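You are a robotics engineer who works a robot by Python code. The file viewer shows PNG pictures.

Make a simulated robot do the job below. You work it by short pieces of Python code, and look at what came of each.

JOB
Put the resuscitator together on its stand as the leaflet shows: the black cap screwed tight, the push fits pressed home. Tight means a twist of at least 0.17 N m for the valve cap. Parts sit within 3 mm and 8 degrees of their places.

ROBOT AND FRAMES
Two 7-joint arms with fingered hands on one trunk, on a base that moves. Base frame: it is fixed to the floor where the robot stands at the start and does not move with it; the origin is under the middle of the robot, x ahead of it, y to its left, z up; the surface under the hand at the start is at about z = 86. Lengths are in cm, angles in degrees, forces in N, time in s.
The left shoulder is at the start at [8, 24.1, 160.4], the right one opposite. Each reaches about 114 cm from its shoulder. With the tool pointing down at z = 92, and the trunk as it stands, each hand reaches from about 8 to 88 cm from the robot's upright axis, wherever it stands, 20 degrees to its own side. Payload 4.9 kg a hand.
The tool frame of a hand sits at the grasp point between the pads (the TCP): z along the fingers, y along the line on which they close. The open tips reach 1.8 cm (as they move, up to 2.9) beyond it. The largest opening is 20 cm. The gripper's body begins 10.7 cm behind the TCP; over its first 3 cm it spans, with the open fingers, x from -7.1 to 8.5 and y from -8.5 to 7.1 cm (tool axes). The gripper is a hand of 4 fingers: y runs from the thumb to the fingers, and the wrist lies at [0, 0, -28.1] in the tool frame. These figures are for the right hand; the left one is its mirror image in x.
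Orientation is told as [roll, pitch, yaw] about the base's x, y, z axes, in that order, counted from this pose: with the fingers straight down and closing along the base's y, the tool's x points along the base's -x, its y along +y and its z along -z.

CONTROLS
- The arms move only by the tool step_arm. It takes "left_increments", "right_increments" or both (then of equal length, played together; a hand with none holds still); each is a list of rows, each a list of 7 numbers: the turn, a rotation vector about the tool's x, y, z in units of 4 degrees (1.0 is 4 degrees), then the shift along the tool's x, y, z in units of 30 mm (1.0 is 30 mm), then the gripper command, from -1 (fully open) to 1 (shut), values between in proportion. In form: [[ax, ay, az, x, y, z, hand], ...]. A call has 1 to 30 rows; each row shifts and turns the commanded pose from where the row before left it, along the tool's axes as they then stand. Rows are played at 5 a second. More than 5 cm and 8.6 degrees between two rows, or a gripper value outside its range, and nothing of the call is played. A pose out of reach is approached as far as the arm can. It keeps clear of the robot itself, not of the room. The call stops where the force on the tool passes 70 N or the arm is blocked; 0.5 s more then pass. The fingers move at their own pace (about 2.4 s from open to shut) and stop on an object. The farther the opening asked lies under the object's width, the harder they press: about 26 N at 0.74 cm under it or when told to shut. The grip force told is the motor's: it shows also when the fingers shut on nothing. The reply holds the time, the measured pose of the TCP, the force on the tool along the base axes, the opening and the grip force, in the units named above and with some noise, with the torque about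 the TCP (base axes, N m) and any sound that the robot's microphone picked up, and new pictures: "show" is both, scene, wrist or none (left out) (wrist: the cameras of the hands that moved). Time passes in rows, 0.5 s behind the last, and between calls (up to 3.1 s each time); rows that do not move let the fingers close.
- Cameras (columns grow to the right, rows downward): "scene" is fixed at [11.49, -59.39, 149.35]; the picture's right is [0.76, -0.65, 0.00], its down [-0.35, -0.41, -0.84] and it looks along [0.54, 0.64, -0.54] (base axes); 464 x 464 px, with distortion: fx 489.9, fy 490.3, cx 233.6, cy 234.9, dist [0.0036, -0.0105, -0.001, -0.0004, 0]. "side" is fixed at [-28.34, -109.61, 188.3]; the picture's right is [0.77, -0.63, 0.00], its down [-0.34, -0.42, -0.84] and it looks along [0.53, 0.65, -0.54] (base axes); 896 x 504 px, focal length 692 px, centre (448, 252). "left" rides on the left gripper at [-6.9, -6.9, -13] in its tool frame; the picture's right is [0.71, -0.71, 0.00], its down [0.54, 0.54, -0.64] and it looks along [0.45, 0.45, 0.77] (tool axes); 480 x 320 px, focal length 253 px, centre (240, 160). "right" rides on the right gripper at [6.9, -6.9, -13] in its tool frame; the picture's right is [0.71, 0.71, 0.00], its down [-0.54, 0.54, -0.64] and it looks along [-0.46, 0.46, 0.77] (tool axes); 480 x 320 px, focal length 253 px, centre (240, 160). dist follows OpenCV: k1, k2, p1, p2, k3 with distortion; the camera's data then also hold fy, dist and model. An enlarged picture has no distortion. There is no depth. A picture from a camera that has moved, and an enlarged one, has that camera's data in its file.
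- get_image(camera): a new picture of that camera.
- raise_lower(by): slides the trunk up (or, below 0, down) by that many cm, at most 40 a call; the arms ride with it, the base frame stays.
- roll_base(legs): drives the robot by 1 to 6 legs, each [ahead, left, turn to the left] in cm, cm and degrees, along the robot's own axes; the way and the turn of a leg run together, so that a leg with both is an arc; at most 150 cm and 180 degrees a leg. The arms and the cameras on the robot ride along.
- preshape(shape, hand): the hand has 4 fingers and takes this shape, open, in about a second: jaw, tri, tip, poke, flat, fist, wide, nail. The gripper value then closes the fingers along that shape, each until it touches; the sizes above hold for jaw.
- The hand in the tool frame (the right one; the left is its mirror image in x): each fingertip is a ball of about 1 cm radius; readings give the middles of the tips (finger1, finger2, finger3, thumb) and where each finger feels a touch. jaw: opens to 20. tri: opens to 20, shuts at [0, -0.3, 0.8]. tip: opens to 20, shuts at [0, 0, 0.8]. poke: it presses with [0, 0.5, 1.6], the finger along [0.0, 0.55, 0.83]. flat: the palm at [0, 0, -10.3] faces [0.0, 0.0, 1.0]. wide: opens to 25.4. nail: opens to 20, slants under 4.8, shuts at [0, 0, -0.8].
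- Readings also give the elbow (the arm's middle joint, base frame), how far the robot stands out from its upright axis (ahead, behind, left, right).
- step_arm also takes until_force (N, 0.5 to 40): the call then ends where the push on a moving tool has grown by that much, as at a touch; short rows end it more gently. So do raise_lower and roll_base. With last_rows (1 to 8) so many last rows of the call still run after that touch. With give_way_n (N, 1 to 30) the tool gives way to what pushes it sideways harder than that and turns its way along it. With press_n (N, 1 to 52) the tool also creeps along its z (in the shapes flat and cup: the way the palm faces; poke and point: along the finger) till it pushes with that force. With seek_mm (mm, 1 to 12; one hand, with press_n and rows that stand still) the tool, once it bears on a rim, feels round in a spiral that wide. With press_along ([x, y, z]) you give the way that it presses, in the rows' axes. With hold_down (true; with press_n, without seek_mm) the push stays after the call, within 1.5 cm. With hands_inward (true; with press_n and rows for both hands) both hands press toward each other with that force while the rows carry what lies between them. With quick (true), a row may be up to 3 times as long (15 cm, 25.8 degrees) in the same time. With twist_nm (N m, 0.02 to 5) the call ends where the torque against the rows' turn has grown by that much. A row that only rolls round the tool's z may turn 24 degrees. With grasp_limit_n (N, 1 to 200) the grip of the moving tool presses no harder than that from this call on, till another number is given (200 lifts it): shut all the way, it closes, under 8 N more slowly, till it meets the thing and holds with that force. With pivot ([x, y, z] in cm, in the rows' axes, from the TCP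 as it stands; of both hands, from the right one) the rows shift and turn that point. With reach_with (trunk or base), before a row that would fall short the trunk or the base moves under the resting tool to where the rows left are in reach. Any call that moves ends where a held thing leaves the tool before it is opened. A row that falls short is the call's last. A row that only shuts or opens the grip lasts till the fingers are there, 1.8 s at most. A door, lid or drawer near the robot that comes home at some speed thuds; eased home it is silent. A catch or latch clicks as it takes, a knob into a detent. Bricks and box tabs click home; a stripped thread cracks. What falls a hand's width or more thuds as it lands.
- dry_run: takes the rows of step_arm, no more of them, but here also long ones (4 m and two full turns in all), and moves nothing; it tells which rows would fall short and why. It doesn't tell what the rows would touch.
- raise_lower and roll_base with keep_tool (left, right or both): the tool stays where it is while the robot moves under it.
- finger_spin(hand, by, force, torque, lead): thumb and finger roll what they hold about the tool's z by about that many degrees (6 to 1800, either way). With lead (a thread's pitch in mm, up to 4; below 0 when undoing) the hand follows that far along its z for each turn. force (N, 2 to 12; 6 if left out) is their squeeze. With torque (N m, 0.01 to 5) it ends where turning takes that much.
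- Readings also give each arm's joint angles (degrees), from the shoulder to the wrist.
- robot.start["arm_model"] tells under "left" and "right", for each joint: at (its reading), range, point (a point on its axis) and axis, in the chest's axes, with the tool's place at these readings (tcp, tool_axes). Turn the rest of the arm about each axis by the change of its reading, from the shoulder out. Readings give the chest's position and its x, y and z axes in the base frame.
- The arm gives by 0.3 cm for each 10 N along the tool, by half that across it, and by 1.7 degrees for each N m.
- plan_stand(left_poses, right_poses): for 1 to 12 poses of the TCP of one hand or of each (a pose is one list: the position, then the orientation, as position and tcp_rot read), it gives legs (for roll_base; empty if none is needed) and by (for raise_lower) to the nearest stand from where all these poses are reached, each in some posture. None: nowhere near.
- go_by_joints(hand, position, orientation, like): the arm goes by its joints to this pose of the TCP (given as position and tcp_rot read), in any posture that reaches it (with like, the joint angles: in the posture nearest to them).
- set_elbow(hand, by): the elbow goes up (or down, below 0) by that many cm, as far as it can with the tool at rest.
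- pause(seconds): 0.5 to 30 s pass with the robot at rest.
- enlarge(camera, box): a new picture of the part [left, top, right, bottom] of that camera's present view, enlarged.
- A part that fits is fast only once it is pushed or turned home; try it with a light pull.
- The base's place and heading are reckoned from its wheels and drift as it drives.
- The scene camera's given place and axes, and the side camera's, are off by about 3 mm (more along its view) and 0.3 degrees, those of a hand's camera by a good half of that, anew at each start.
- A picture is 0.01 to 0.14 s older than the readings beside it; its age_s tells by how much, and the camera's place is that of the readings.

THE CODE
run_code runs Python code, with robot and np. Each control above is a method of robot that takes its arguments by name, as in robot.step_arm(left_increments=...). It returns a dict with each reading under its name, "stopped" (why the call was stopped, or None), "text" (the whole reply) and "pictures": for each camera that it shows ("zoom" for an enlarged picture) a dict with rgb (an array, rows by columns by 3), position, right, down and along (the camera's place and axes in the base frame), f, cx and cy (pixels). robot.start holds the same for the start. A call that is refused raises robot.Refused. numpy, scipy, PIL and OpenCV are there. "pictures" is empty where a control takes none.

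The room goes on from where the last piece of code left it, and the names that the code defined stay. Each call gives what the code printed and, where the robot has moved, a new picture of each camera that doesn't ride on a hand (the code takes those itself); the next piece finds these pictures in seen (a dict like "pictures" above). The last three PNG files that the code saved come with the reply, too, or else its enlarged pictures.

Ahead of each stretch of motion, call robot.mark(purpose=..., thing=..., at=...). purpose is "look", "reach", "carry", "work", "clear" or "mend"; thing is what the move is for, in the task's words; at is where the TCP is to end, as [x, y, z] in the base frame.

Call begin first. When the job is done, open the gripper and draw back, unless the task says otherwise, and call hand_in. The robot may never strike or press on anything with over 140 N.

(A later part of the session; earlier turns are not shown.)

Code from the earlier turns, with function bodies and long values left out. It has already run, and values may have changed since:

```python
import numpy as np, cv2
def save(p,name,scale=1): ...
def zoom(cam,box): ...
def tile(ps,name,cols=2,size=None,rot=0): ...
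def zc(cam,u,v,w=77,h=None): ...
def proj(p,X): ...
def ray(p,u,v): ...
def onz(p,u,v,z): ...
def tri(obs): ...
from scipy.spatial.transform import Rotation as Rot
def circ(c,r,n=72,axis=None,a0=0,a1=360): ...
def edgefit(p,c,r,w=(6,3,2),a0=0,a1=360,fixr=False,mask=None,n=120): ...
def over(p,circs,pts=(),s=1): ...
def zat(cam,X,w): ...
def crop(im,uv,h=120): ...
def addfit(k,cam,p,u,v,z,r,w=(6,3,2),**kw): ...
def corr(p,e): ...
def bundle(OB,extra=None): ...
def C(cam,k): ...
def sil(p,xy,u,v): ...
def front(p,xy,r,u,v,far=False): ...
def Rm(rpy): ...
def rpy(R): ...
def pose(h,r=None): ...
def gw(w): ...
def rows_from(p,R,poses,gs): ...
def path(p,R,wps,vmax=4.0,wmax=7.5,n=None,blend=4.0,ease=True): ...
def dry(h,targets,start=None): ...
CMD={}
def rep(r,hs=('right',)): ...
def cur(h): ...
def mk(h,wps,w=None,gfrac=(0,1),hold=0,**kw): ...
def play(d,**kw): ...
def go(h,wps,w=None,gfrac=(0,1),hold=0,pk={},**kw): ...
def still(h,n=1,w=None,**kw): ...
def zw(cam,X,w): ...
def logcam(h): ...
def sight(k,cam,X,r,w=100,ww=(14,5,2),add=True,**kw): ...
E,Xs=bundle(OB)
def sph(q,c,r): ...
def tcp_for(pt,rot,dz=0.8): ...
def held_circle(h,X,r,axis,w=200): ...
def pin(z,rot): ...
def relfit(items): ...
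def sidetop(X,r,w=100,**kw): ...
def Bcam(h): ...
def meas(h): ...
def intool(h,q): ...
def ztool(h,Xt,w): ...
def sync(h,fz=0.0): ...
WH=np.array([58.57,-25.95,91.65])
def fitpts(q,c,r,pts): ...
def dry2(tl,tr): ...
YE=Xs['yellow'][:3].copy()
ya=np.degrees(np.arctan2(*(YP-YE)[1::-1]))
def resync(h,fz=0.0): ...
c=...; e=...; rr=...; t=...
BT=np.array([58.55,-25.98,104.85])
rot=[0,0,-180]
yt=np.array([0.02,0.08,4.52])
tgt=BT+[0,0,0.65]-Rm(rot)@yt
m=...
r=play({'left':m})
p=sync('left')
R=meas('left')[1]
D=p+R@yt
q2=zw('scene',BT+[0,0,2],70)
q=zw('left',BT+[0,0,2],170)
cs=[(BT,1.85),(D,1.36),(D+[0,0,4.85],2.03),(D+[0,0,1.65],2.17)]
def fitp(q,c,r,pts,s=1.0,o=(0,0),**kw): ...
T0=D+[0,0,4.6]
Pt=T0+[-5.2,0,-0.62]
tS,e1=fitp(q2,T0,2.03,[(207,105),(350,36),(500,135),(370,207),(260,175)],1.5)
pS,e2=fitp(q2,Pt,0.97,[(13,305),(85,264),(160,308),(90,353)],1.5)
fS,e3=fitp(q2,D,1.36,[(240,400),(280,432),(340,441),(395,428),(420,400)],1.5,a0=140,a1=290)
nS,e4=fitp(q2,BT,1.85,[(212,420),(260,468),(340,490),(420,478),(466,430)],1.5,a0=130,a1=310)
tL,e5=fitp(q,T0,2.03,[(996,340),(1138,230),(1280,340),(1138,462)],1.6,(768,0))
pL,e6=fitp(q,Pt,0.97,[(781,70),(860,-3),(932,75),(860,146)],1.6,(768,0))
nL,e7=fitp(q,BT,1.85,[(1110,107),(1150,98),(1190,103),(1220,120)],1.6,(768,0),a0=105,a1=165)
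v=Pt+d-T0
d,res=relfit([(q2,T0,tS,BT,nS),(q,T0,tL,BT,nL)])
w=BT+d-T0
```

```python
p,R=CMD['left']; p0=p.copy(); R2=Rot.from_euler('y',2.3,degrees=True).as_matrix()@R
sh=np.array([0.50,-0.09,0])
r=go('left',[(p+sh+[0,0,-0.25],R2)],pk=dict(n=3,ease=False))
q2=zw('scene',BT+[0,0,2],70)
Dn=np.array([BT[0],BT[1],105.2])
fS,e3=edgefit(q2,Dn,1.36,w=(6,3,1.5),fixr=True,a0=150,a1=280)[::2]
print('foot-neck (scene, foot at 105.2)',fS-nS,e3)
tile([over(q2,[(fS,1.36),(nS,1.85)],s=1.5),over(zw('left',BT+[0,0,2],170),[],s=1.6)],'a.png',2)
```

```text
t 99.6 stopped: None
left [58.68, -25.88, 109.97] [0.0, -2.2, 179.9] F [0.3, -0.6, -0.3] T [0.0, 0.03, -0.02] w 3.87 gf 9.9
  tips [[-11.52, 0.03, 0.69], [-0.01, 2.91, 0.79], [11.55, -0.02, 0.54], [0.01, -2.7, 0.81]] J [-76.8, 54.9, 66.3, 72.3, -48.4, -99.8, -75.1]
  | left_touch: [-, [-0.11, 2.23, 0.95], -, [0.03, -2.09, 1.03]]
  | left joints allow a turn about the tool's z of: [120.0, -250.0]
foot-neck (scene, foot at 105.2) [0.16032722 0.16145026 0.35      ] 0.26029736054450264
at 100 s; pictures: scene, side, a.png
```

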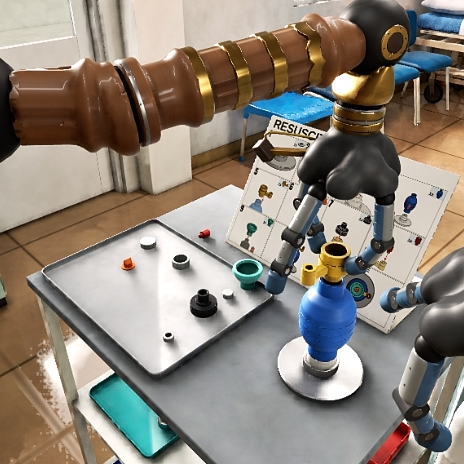

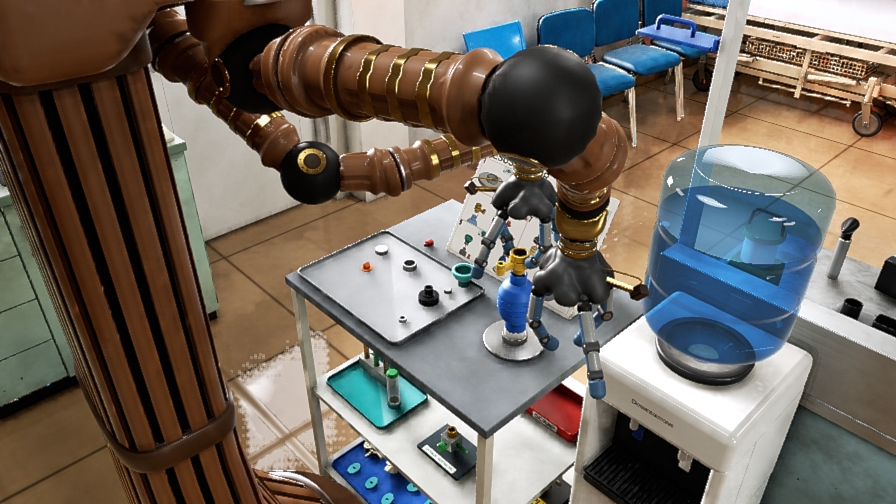

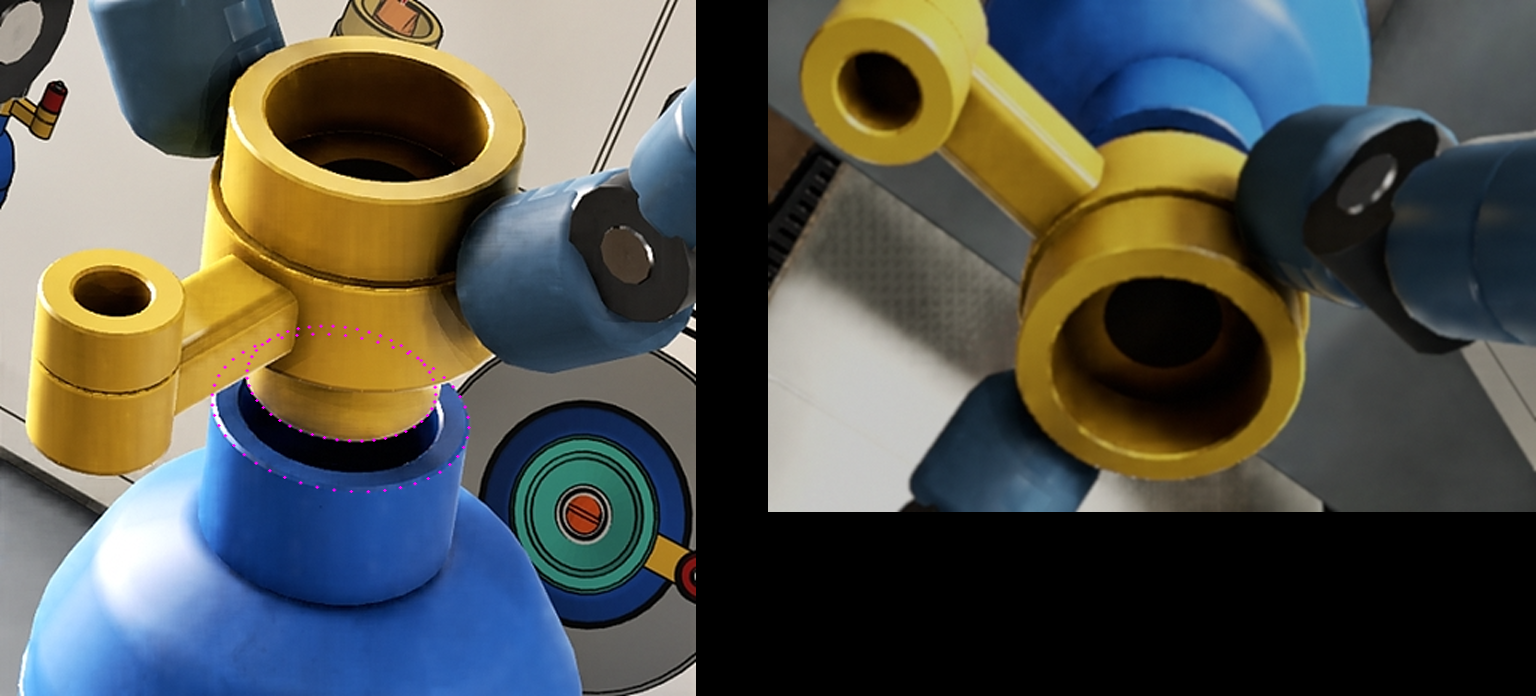

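```python
q=zw('left',BT+[0,0,2],170)
T0=np.array([58.6,-26,110.1]); Pt=T0+[-5.2,0,-0.62]
tS,e1=fitp(q2,T0,2.03,[(230,105),(372,36),(524,135),(390,200),(283,171)],1.5)
pS,e2=fitp(q2,Pt,0.97,[(38,290),(110,249),(185,293),(113,338)],1.5)
tL,e5=fitp(q,T0,2.03,[(1017,360),(1160,247),(1302,360),(1160,479)],1.6,(768,0))
pL,e6=fitp(q,Pt,0.97,[(803,85),(880,12),(954,92),(880,164)],1.6,(768,0))
nL,e7=fitp(q,BT,1.85,[(1110,128),(1140,116),(1175,114),(1210,124),(1235,140)],1.6,(768,0),a0=100,a1=165)
d,res=relfit([(q2,T0,tS,Pt,pS),(q,T0,tL,Pt,pL)]); v=Pt+d-T0; print('port-top',v,res)
d,res=relfit([(q2,T0,tS,BT,nS),(q,T0,tL,BT,nL)]); w=BT+d-T0; print('neck-top',w,res)
tile([over(q,[(tL,2.03),(pL,.97),(nL,1.85)],s=1.6)],'a.png',1)
```

```text
port-top [-5.23120865  0.17167362 -0.61762243] [-0.01809973  0.00646103  0.00260978  0.01728905]
neck-top [-0.03043772 -0.09081715 -5.18068401] [ 0.02068361 -0.01028234 -0.00428862 -0.02257265]
at 100 s; pictures: a.png
```

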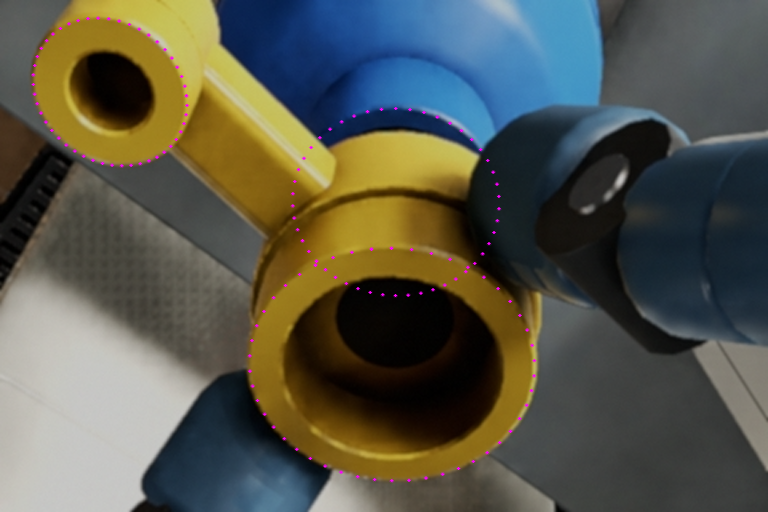

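```python
p,R=CMD['left']; p0=sync('left'); p=p0
r=go('left',[(p+[-0.06,-0.08,-0.15],R),(p+[-0.06,-0.08,-2.5],R)],pk=dict(vmax=0.3,ease=False,blend=0.01),until_force=5)
p=sync('left'); print(p-p0)
tile([zw('scene',BT+[0,0,1],70)],'a.png',1,1.5)
```

```text
t 101.9 stopped: stopped in row 9 (left hand): the force on the tool changed by as much as was asked; the commanded pose now lies on the row's line, as far along as the tool got
left [58.56, -26.06, 108.03] [0.0, -2.1, 179.6] F [0.1, 0.0, -0.4] T [0.07, 0.0, 0.0] w 3.86 gf 10.0
  tips [[-11.52, 0.03, 0.69], [-0.01, 2.91, 0.79], [11.55, -0.02, 0.54], [0.01, -2.7, 0.81]] J [-76.8, 54.3, 67.2, 70.8, -48.1, -97.8, -74.4]
  | left_touch: [-, [-0.05, 2.25, 0.89], -, [-0.04, -2.01, 1.06]]
  | left joints allow a turn about the tool's z of: [110.0, -250.0]
  | heard: snap
  | stopped in row 9 (left hand): the force on the tool changed by as much as was asked; the commanded pose now lies on the row's line, as far along as the tool got
[-0.14033173 -0.20731454 -1.96917309]
at 102 s; pictures: scene, side, a.png
```

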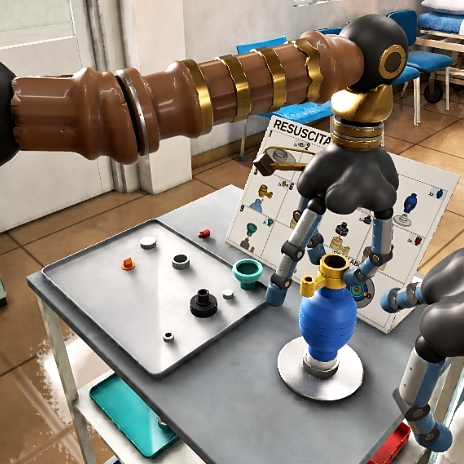

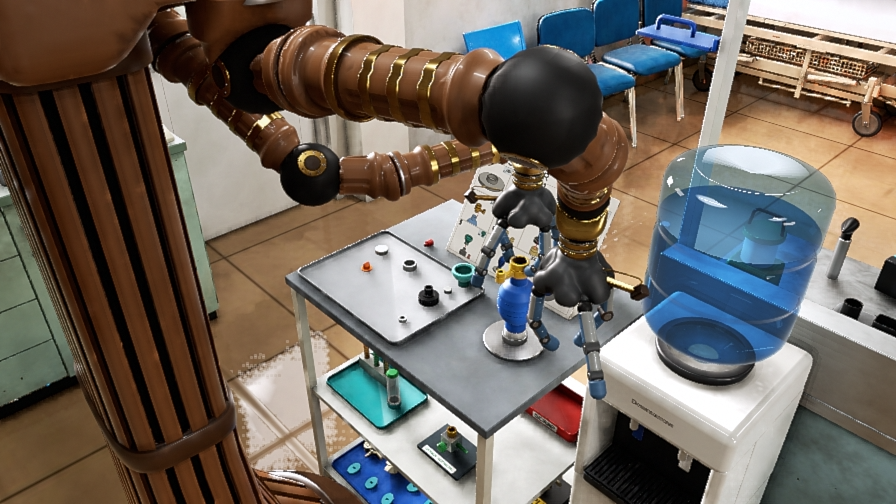

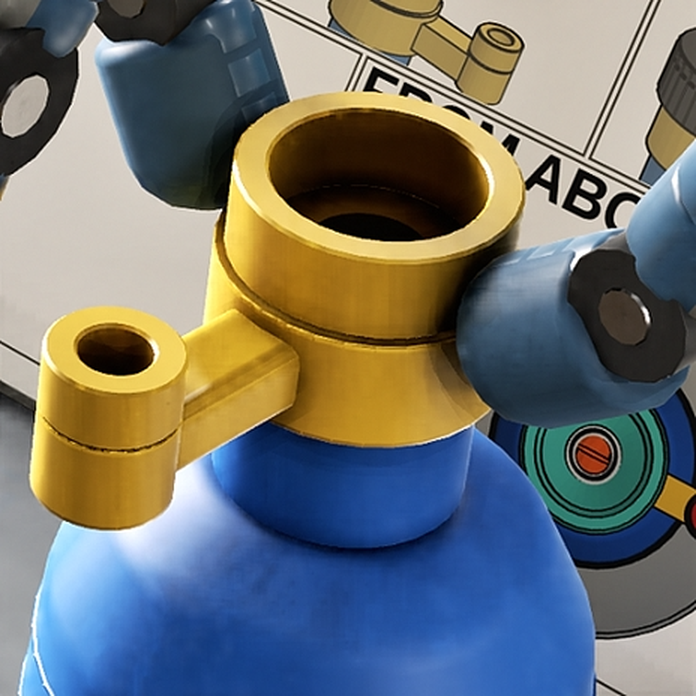

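```python
robot.mark(purpose='work',thing='yellow valve body',at=[58.56,-26.06,108.05])
p,R=CMD['left']
a=zw('scene',[58.5,-26,98],190)
r=go('left',[(p+[0,0,0.4],R)],pk=dict(n=2,ease=False))
b=zw('scene',[58.5,-26,98],190); c=zw('scene',WH+[0,0,-1],70)
tile([a,b,c],'a.png',3)
```

```text
t 102.8 stopped: None
left [58.43, -26.0, 108.33] [0.0, -2.1, 179.8] F [-0.1, -0.1, -2.2] T [0.04, 0.01, 0.0] w 3.83 gf 10.1
  tips [[-11.52, 0.03, 0.69], [-0.04, 2.84, 0.85], [11.55, -0.02, 0.54], [0.01, -2.7, 0.81]] J [-76.9, 54.3, 67.1, 71.2, -48.1, -98.2, -74.5]
  | left_touch: [-, [-0.06, 2.09, 0.96], -, [-0.04, -2.09, 1.02]]
  | left joints allow a turn about the tool's z of: [110.0, -250.0]
at 103 s; pictures: scene, side, a.png
```

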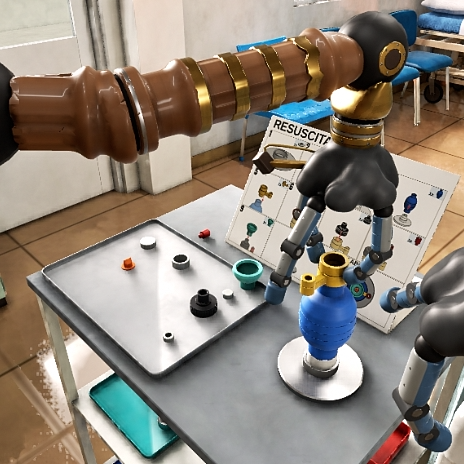

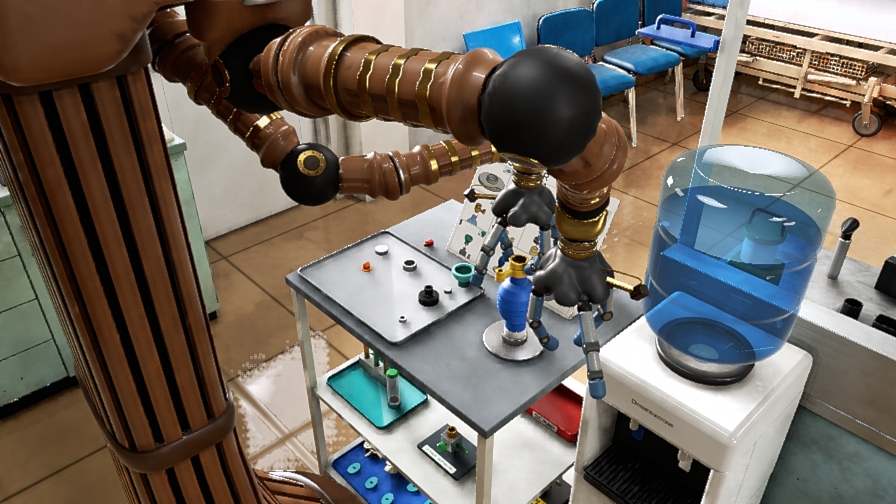

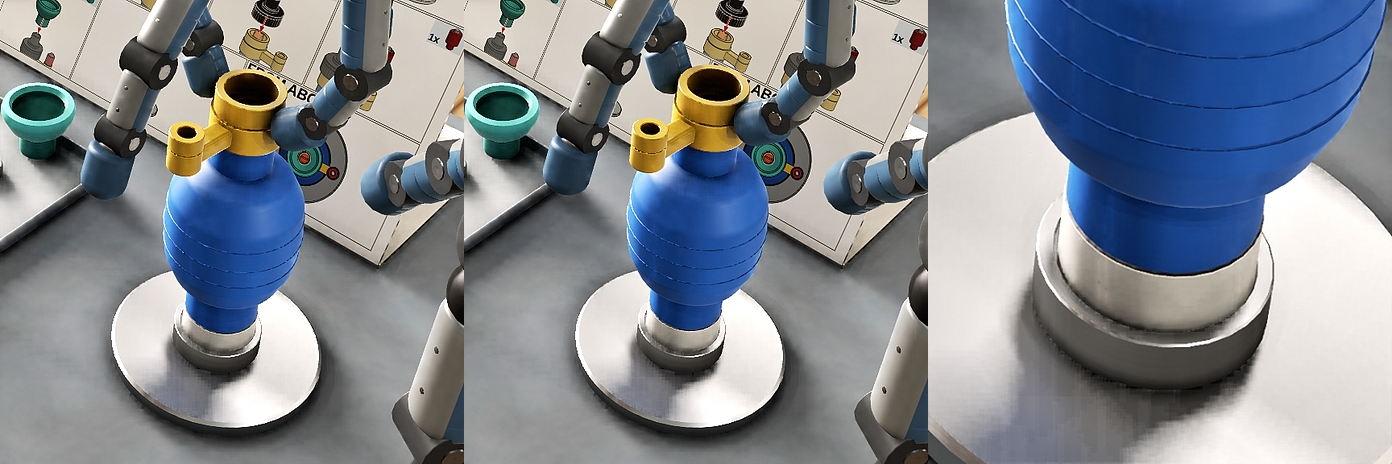

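```python
p,R=CMD['left']
robot.mark(purpose='clear',thing='yellow valve body',at=[58.55,-26.0,113.0])
a=mk('left',[(p+[0,0,-0.42],R)],n=2,ease=False)
a=(a[0]+[[0]*6+[gw(5.8)]]*3,a[1],gw(5.8))
r=play({'left':a})
OR=(Xs['orangeA'][:3]+Xs['orangeB'][:3])/2; oa=np.degrees(np.arctan2(*(Xs['orangeA']-Xs['orangeB'])[1::-1])); print(OR,oa)
robot.mark(purpose='reach',thing='orange duckbill valve',at=[float(OR[0]),float(OR[1]),88.8])
p=resync('left'); rot=[0,0,oa-90]
m=mk('left',[([p[0],p[1],113],[0,0,-180]),([57,-14,112.5],[0,0,-165]),([OR[0],OR[1]-2,98],rot),([OR[0],OR[1],91.8],rot)],w=3.8,gfrac=(0.3,0.7),blend=2.5)
r=play({'left':m})
p=sync('left'); print(p)
OD=np.array([OR[0],OR[1],86.6])
im,cO,rO=sight('orange','left',OD,1.46,w=110,ww=(16,5,2),add=False)
YT=np.array([58.55,-26.0,108.1])
im3,cYT,rYT=sight('ytop','scene',YT,1.55,w=50,ww=(12,5,2),add=False)
tile([over(zw('left',OD+[0,0,1],110),[(cO,rO)],[cO+[0.88,0.06,1.7],cO+[-0.88,-0.06,1.7]],s=1.6),im3],'a.png',2)
```

```text
t 105.2 stopped: None
left [58.55, -25.99, 108.08] [0.0, -2.3, 179.8] F [-0.5, 0.9, 0.0] T [0.01, 0.01, 0.0] w 5.73 gf 0.0
  tips [[-14.0, 0.0, -0.79], [-0.02, 3.81, 0.75], [14.51, -0.06, -1.18], [-0.03, -3.77, 0.79]] J [-76.8, 54.2, 67.1, 70.8, -47.9, -97.9, -74.4]
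  | left_mean force: [-0.07, 0.24, 0.01]
  | right_mean force: [-0.07, -0.18, -0.27]
  | left joints allow a turn about the tool's z of: [110.0, -250.0]
[48.53258077 19.03447817 88.4189567 ] 4.060789644532066
t 109.5 stopped: None
left [48.57, 19.02, 91.68] [0.1, -0.1, -86.0] F [-0.6, -0.3, -0.2] T [0.02, -0.02, -0.04] w 3.95 gf 0.1
  tips [[-14.07, 0.09, -0.9], [0.01, 2.9, 0.74], [14.55, -0.01, -1.33], [0.02, -2.82, 0.77]] J [-83.4, 43.6, 117.6, 109.1, -37.4, -86.3, -35.6]
  | left joints allow a turn about the tool's z of: [160.0, -250.0]
[48.56300042 19.00433391 91.74843908]
orange left [48.5  19.17 86.6 ] 1.469 0.47
ytop scene [ 58.6  -26.01 108.1 ] 1.547 0.25
at 109 s; pictures: scene, side, a.png
```

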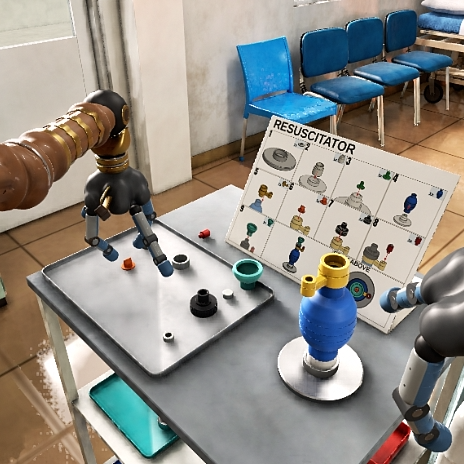

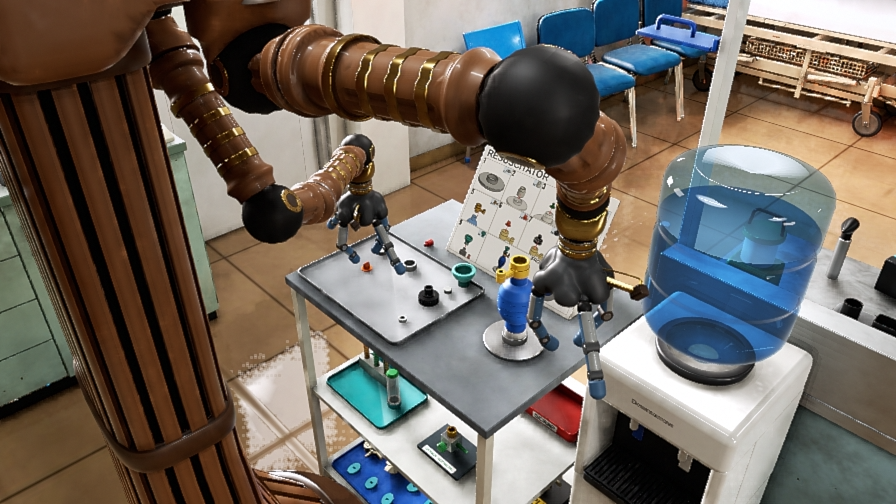

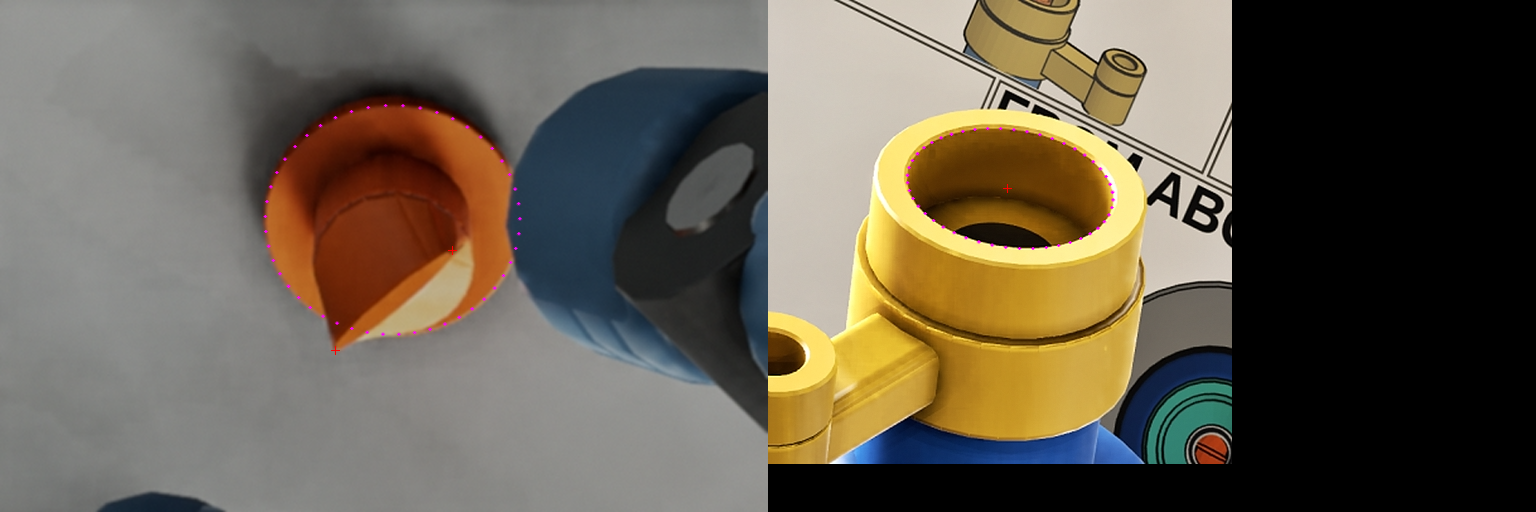

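```python
pc=meas('left')[0]; d=cO-pc; print(d)
tg=np.r_[p[:2]+d[:2],88.75]
r=go('left',[(tg+[0,0,1.3],rot),(tg,rot)],w=3.0,pk=dict(vmax=1.0,blend=0.5))
t=ztool('left',[0,0,1.6],110); c,rr,e=edgefit(t,[0,0,2.15],1.46,w=(10,4,2),a0=120,a1=250); print(c,rr,e)
c,rr,e=edgefit(t,c,1.46,w=(3,2),a0=120,a1=250,fixr=True); print(c,rr,e)
tile([over(t,[(c,rr)],[c+[0,0.88,-1.7],c+[0,-0.88,-1.7]],s=1.6),zw('scene',OD+[0,0,1],50)],'a.png',2)
```

```text
[-0.0555766   0.18162348 -5.21687815]
t 111.2 stopped: None
left [48.68, 19.3, 88.69] [0.1, -0.1, -86.1] F [0.2, -0.6, 0.7] T [-0.01, -0.01, -0.03] w 3.12 gf 0.0
  tips [[-14.41, 0.08, -1.27], [-0.03, 2.32, 0.72], [14.19, -0.03, -0.91], [-0.03, -2.25, 0.64]] J [-83.1, 42.2, 118.9, 105.2, -36.0, -83.1, -34.7]
  | left joints allow a turn about the tool's z of: [160.0, -250.0]
[ 0.03584276 -0.03967545  2.15      ] 1.5003737605685052 0.24287529284635864
[-0.01375706 -0.04233119  2.15      ] 1.46 0.5410735567045528
at 111 s; pictures: scene, side, a.png
```

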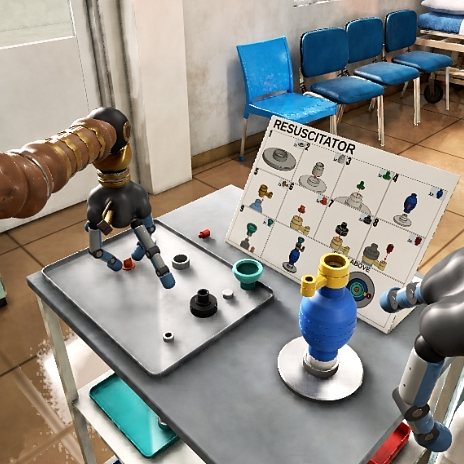

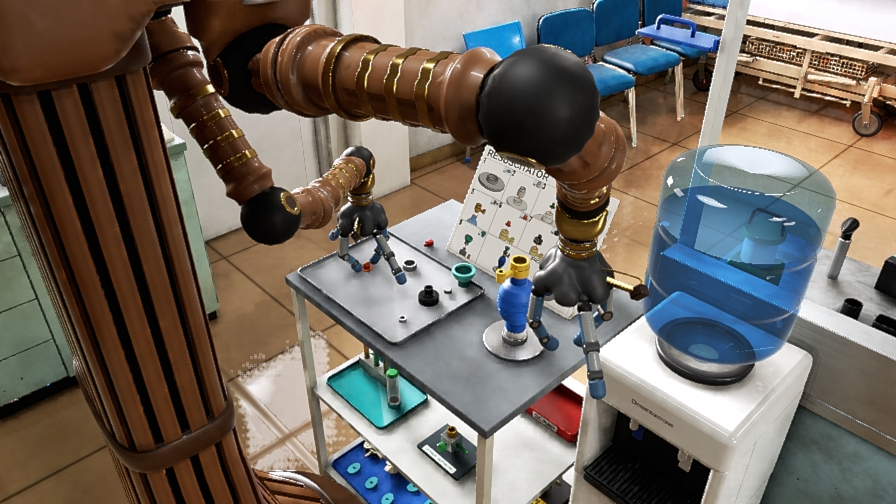

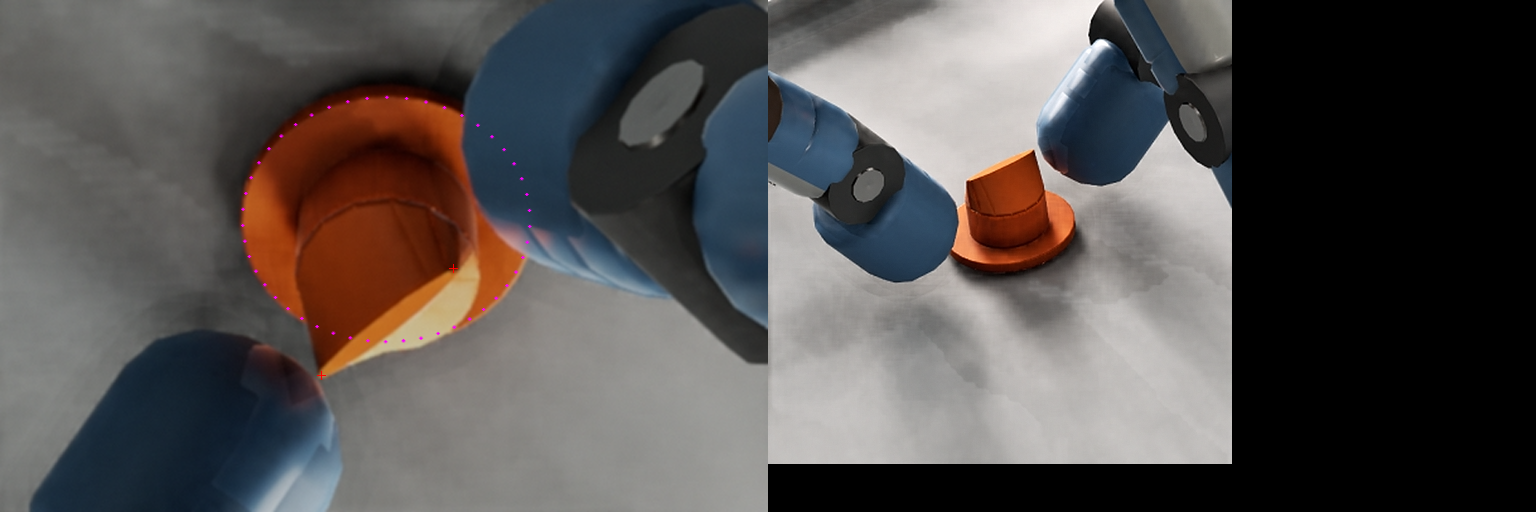

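```python
r=still('left',3,w=0,grasp_limit_n=4)
t=ztool('left',[0,0,1.6],110); c,rr,e=edgefit(t,[0,0,2.15],1.48,w=(8,3,2),a0=150,a1=250,fixr=True); print(c,rr,e)
tile([over(t,[(c,rr)],[c+[0,0.88,-1.7],c+[0,-0.88,-1.7]],s=1.6),zw('scene',OD+[0,0,1],50)],'a.png',2)
```

```text
t 113.8 stopped: None
left [48.7, 19.26, 88.66] [0.1, -0.1, -86.1] F [-0.4, -0.8, -0.4] T [0.03, 0.02, 0.02] w 1.29 gf 4.6
  tips [[-12.95, -0.05, -0.14], [-0.05, 1.67, 0.82], [12.55, 0.04, 0.05], [-0.06, -1.59, 0.84]] J [-83.1, 42.2, 118.9, 105.1, -36.0, -83.0, -34.7]
  | left_mean force: [0.02, 0.01, 0.14]
  | left_touch: [-, [-0.11, 1.02, 0.75], -, [-0.07, -0.81, 0.83]]
  | right_mean force: [-0.21, 0.09, -0.06]
  | left joints allow a turn about the tool's z of: [160.0, -250.0]
[0.00568388 0.0102012  2.15      ] 1.48 0.17263006128823646
at 114 s; pictures: scene, side, a.png
```

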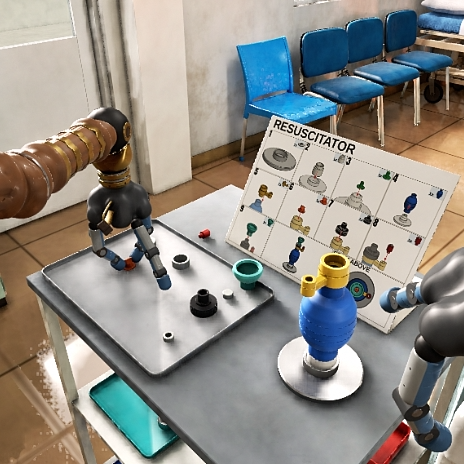

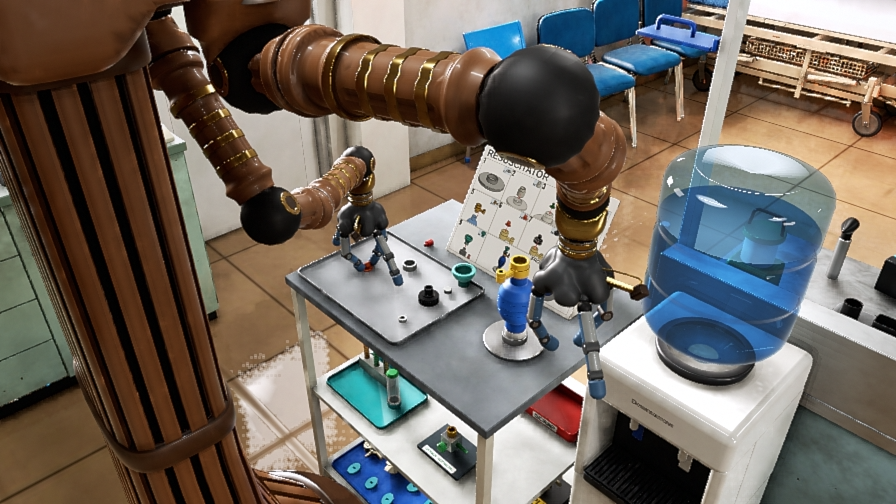

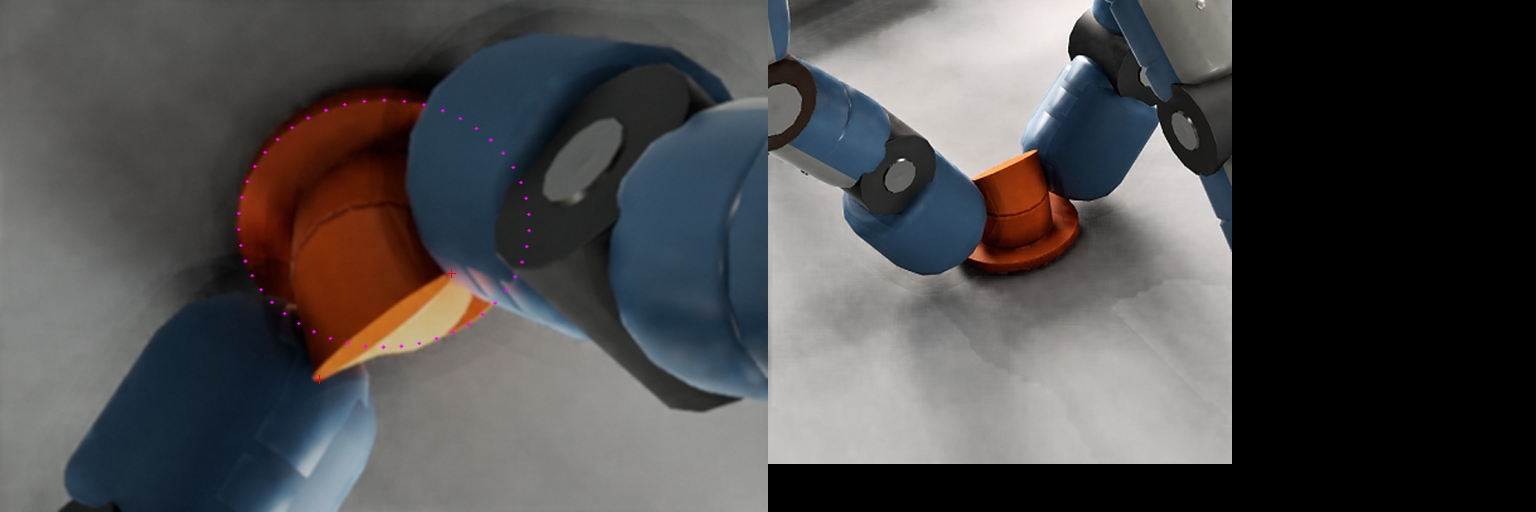

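```python
robot.mark(purpose='carry',thing='orange duckbill valve',at=[58.6,-26.0,110.2])
p=sync('left')
r=go('left',[(p+[0,0,1.2],rot)],pk=dict(vmax=0.6))
t=ztool('left',[0,0,1.6],110); c,rr,e=edgefit(t,[0,0,2.15],1.48,w=(8,3,2),a0=150,a1=250,fixr=True); print(c,rr,e)
tile([over(t,[(c,rr)],[c+[0,0.88,-1.7],c+[0,-0.88,-1.7]],s=1.6),zw('scene',OD+[0,0,2],50)],'a.png',2)
```

```text
t 115.2 stopped: None
left [48.56, 19.21, 89.93] [0.1, -0.1, -86.1] F [-0.5, 0.2, 0.0] T [-0.01, 0.0, -0.04] w 1.29 gf 4.7
  tips [[-12.72, 0.06, 0.05], [-0.05, 1.67, 0.82], [12.55, 0.04, 0.05], [-0.06, -1.59, 0.84]] J [-83.3, 42.7, 118.5, 106.8, -36.4, -84.4, -35.1]
  | left_touch: [-, [-0.09, 0.97, 0.83], -, [-0.13, -0.87, 0.78]]
  | left joints allow a turn about the tool's z of: [160.0, -250.0]
[-0.08094945 -0.08204132  2.15      ] 1.48 0.24085686646438909
at 115 s; pictures: scene, side, a.png
```

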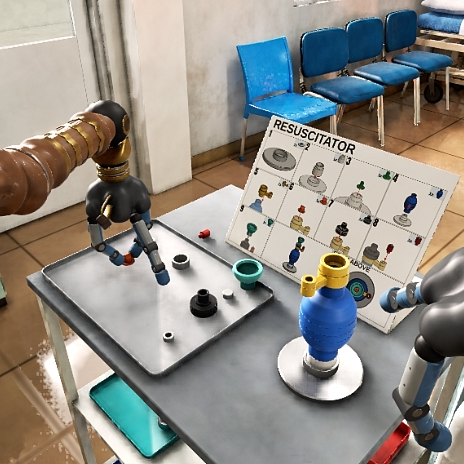

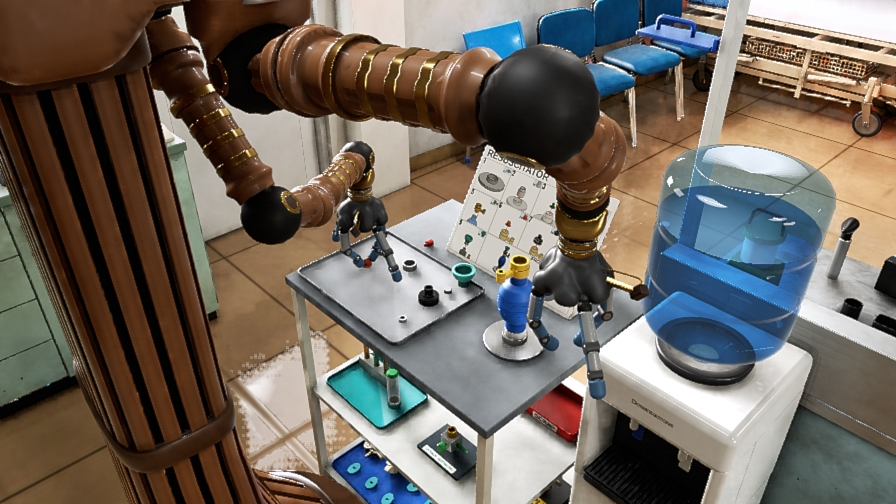

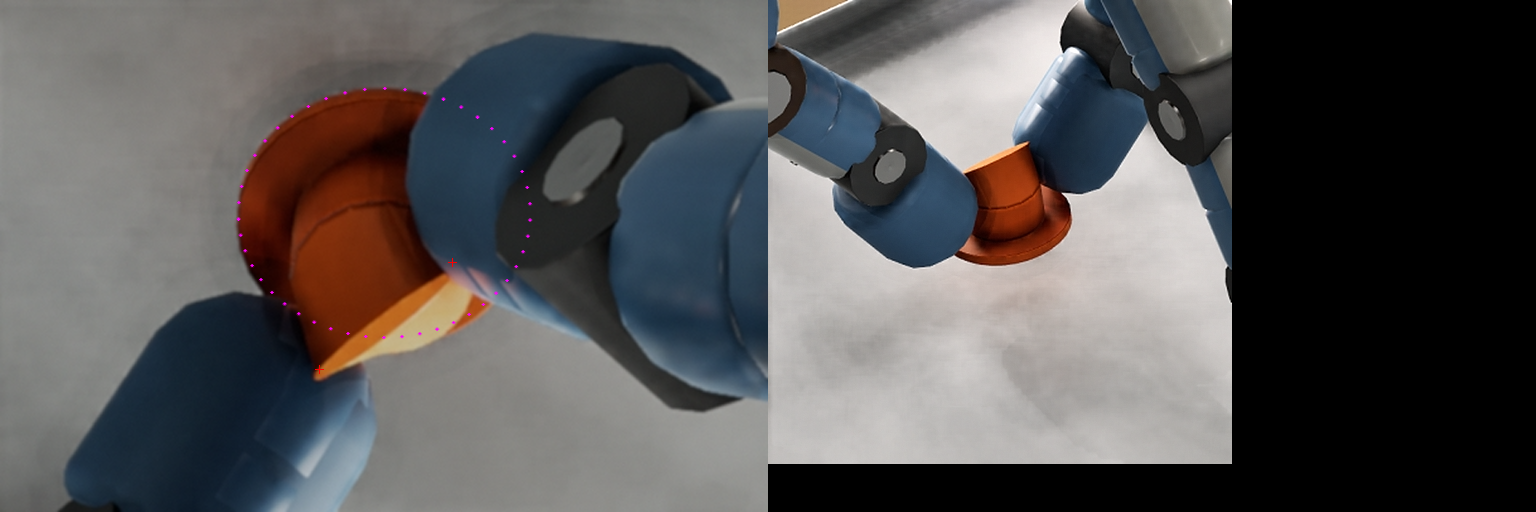

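```python
p=sync('left'); YT=np.array([58.58,-26.0,108.1]); rot=[0,0,-88]; ot=np.array([0.02,0.03,2.38])
tgt=YT+[0,0,0.55]-Rm(rot)@ot
m=mk('left',[([p[0],p[1],95],[0,0,-86]),([54,-3,113],rot),([tgt[0],tgt[1],113.3],rot),(tgt,rot)],vmax=3.0,blend=2.5); print(len(m[0]))
txt=robot.dry_run(left_increments=m[0])['text']; print(txt)
if txt.startswith('every'):
    r=play({'left':m}); print(r['left_elbow'])
    p=sync('left'); R=meas('left')[1]; print(p,tgt)
    D=p+R@ot
    q2=zw('scene',YT+[0,0,0.7],45); q=zw('left',YT+[0,0,0.7],120)
    cs=[(YT,1.55),(D,1.47)]
    tile([over(q2,cs,s=1.5),over(q,cs,s=1.6)],'a.png',2)
```

```text
23
every row is in reach
left fingertips at the last pose, as now bent (base frame): [[58.9, -38.8, 110.9], [60.2, -26.0, 110.2], [58.1, -13.5, 110.9], [56.9, -26.1, 110.2]]
t 120.3 stopped: None
left [58.47, -26.13, 110.91] [0.0, 0.0, -87.9] F [0.3, 1.3, 0.3] T [-0.01, -0.03, -0.04] w 1.29 gf 4.0
  tips [[-12.72, 0.06, 0.05], [-0.05, 1.67, 0.82], [12.55, 0.04, 0.05], [-0.06, -1.59, 0.84]] J [-82.0, 67.1, 85.9, 74.5, -66.7, -87.7, 9.9]
  | left_touch: [-, [-0.1, 0.97, 0.83], -, [-0.13, -0.88, 0.82]]
  | left joints allow a turn about the tool's z of: [240.0, -140.0]
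[18.15, -16.28, 142.8]
[ 58.49862575 -26.14326765 110.97464227] [ 58.55071627 -26.0210348  111.03      ]
at 120 s; pictures: scene, side, a.png
```

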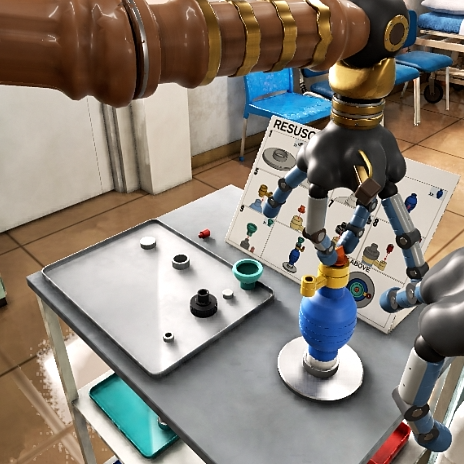

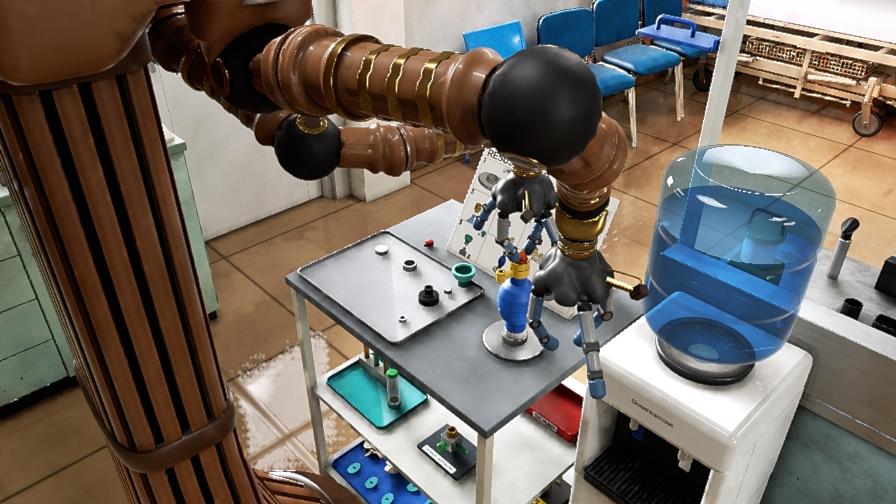

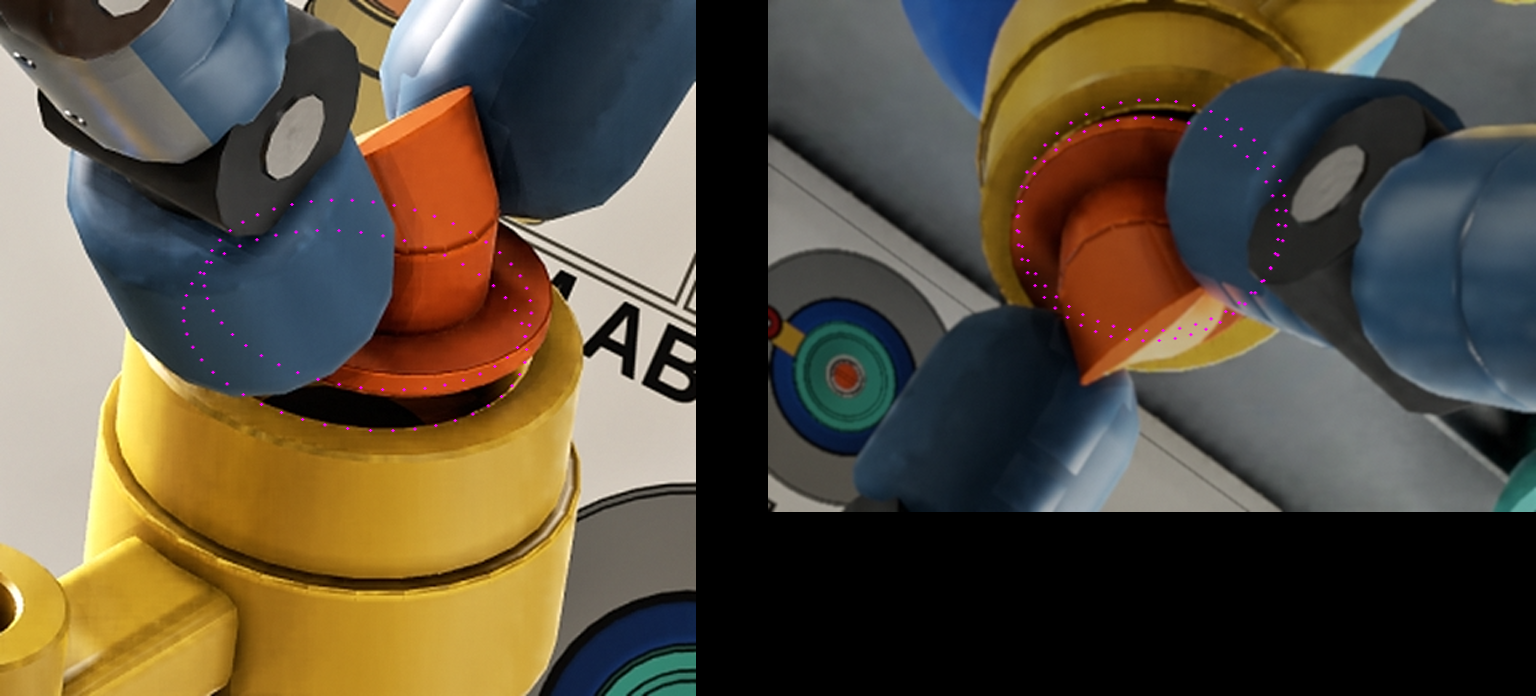

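```python
oS,e1=fitp(q2,D,1.47,[(325,385),(400,396),(470,388),(525,360),(549,322)],1.5,a0=205,a1=305)
yS,e2=fitp(q2,YT,1.55,[(262,400),(330,425),(400,430),(470,416),(520,380)],1.5,a0=185,a1=285)
oL,e3=fitp(q,D,1.47,[(1012,240),(1030,180),(1080,133),(1140,115),(1185,119)],1.6,(768,0),a0=215,a1=315)
yL=fitpts(q,YT,2.03,(np.array([(981,200),(1010,130),(1080,77),(1150,65),(1200,72),(1140,372),(1220,362),(1275,333)])-[768,0])/1.6)
print(oS-D,yS-YT,oL-D,yL-YT,e1,e2,e3)
d,res=relfit([(q2,D,oS,YT,yS),(q,D,oL,YT,yL)]); dd=YT+d-D; print('bore minus flange',dd,res)
print('scene only',yS-oS,'left only',yL-oL)
tile([over(q2,[(oS,1.47),(yS,1.55)],s=1.5)[:520],over(q,[(oL,1.47),(yL,2.03),(yL,1.55)],s=1.6)],'a.png',2)
```

```text
[ 0.03247932 -0.15906683  0.        ] [0.03664306 0.0112701  0.        ] [ 0.03109956 -0.05148206  0.        ] [0.04034422 0.10443444 0.        ] 0.4183220803118609 0.24655416340663136 0.39711489449730597
bore minus flange [ 0.06205446  0.28757001 -0.49689173] [0.00705344 0.00314657 0.00725674 0.00331386]
scene only [ 0.05892012  0.29368086 -0.4946014 ] left only [ 0.06400105  0.27926043 -0.4946014 ]
at 120 s; pictures: a.png
```

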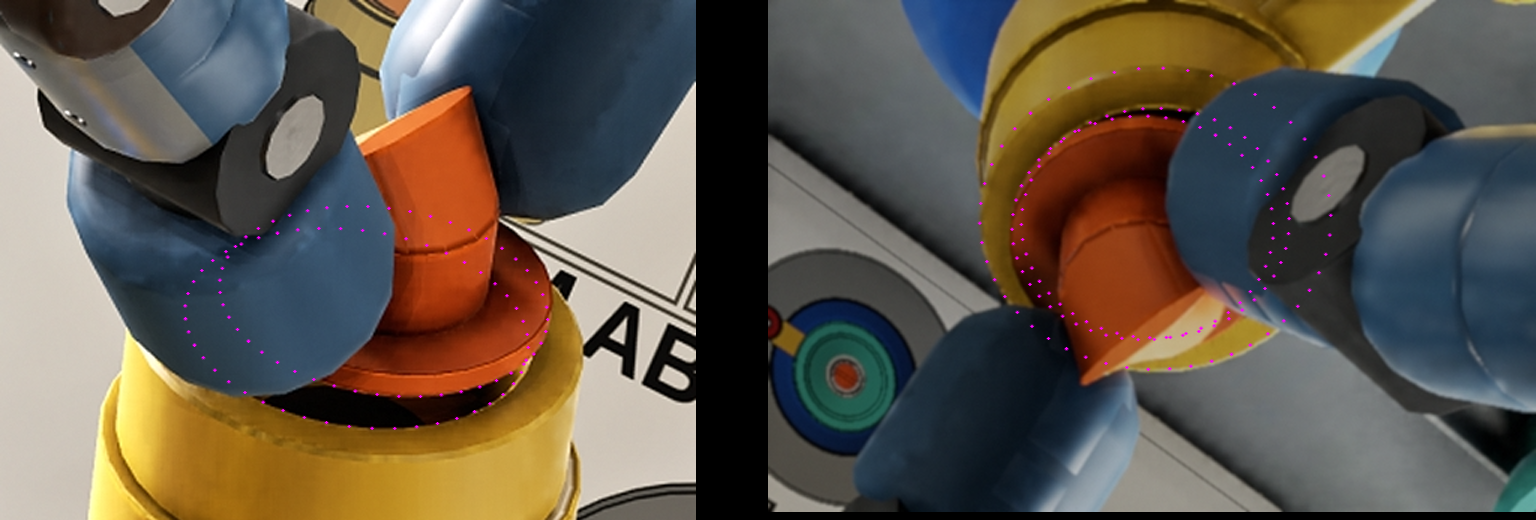

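```python
p,R=CMD['left']
r=go('left',[(p+[0.06,0.285,-0.15],R),(p+[0.06,0.285,-0.78],R)],pk=dict(vmax=0.2,ease=False,blend=0.01),until_force=2.5)
q2=zw('scene',YT+[0,0,0.7],45); q=zw('left',YT+[0,0,0.7],120)
tile([over(q2,[],s=1.5)[:520],over(q,[],s=1.6)],'a.png',2)
```

```text
t 121.6 stopped: None
left [58.48, -25.9, 110.25] [0.0, 0.0, -88.0] F [0.4, -0.1, 1.5] T [0.01, -0.02, 0.01] w 1.24 gf 4.0
  tips [[-12.72, 0.06, 0.05], [-0.03, 1.7, 0.85], [12.55, 0.04, 0.05], [0.07, -1.5, 0.72]] J [-81.9, 67.1, 86.9, 74.5, -66.9, -86.7, 9.4]
  | left_touch: [-, [-0.09, 1.17, 1.22], -, [-0.16, -0.83, 0.81]]
  | left joints allow a turn about the tool's z of: [210.0, -150.0]
at 122 s; pictures: scene, side, a.png
```

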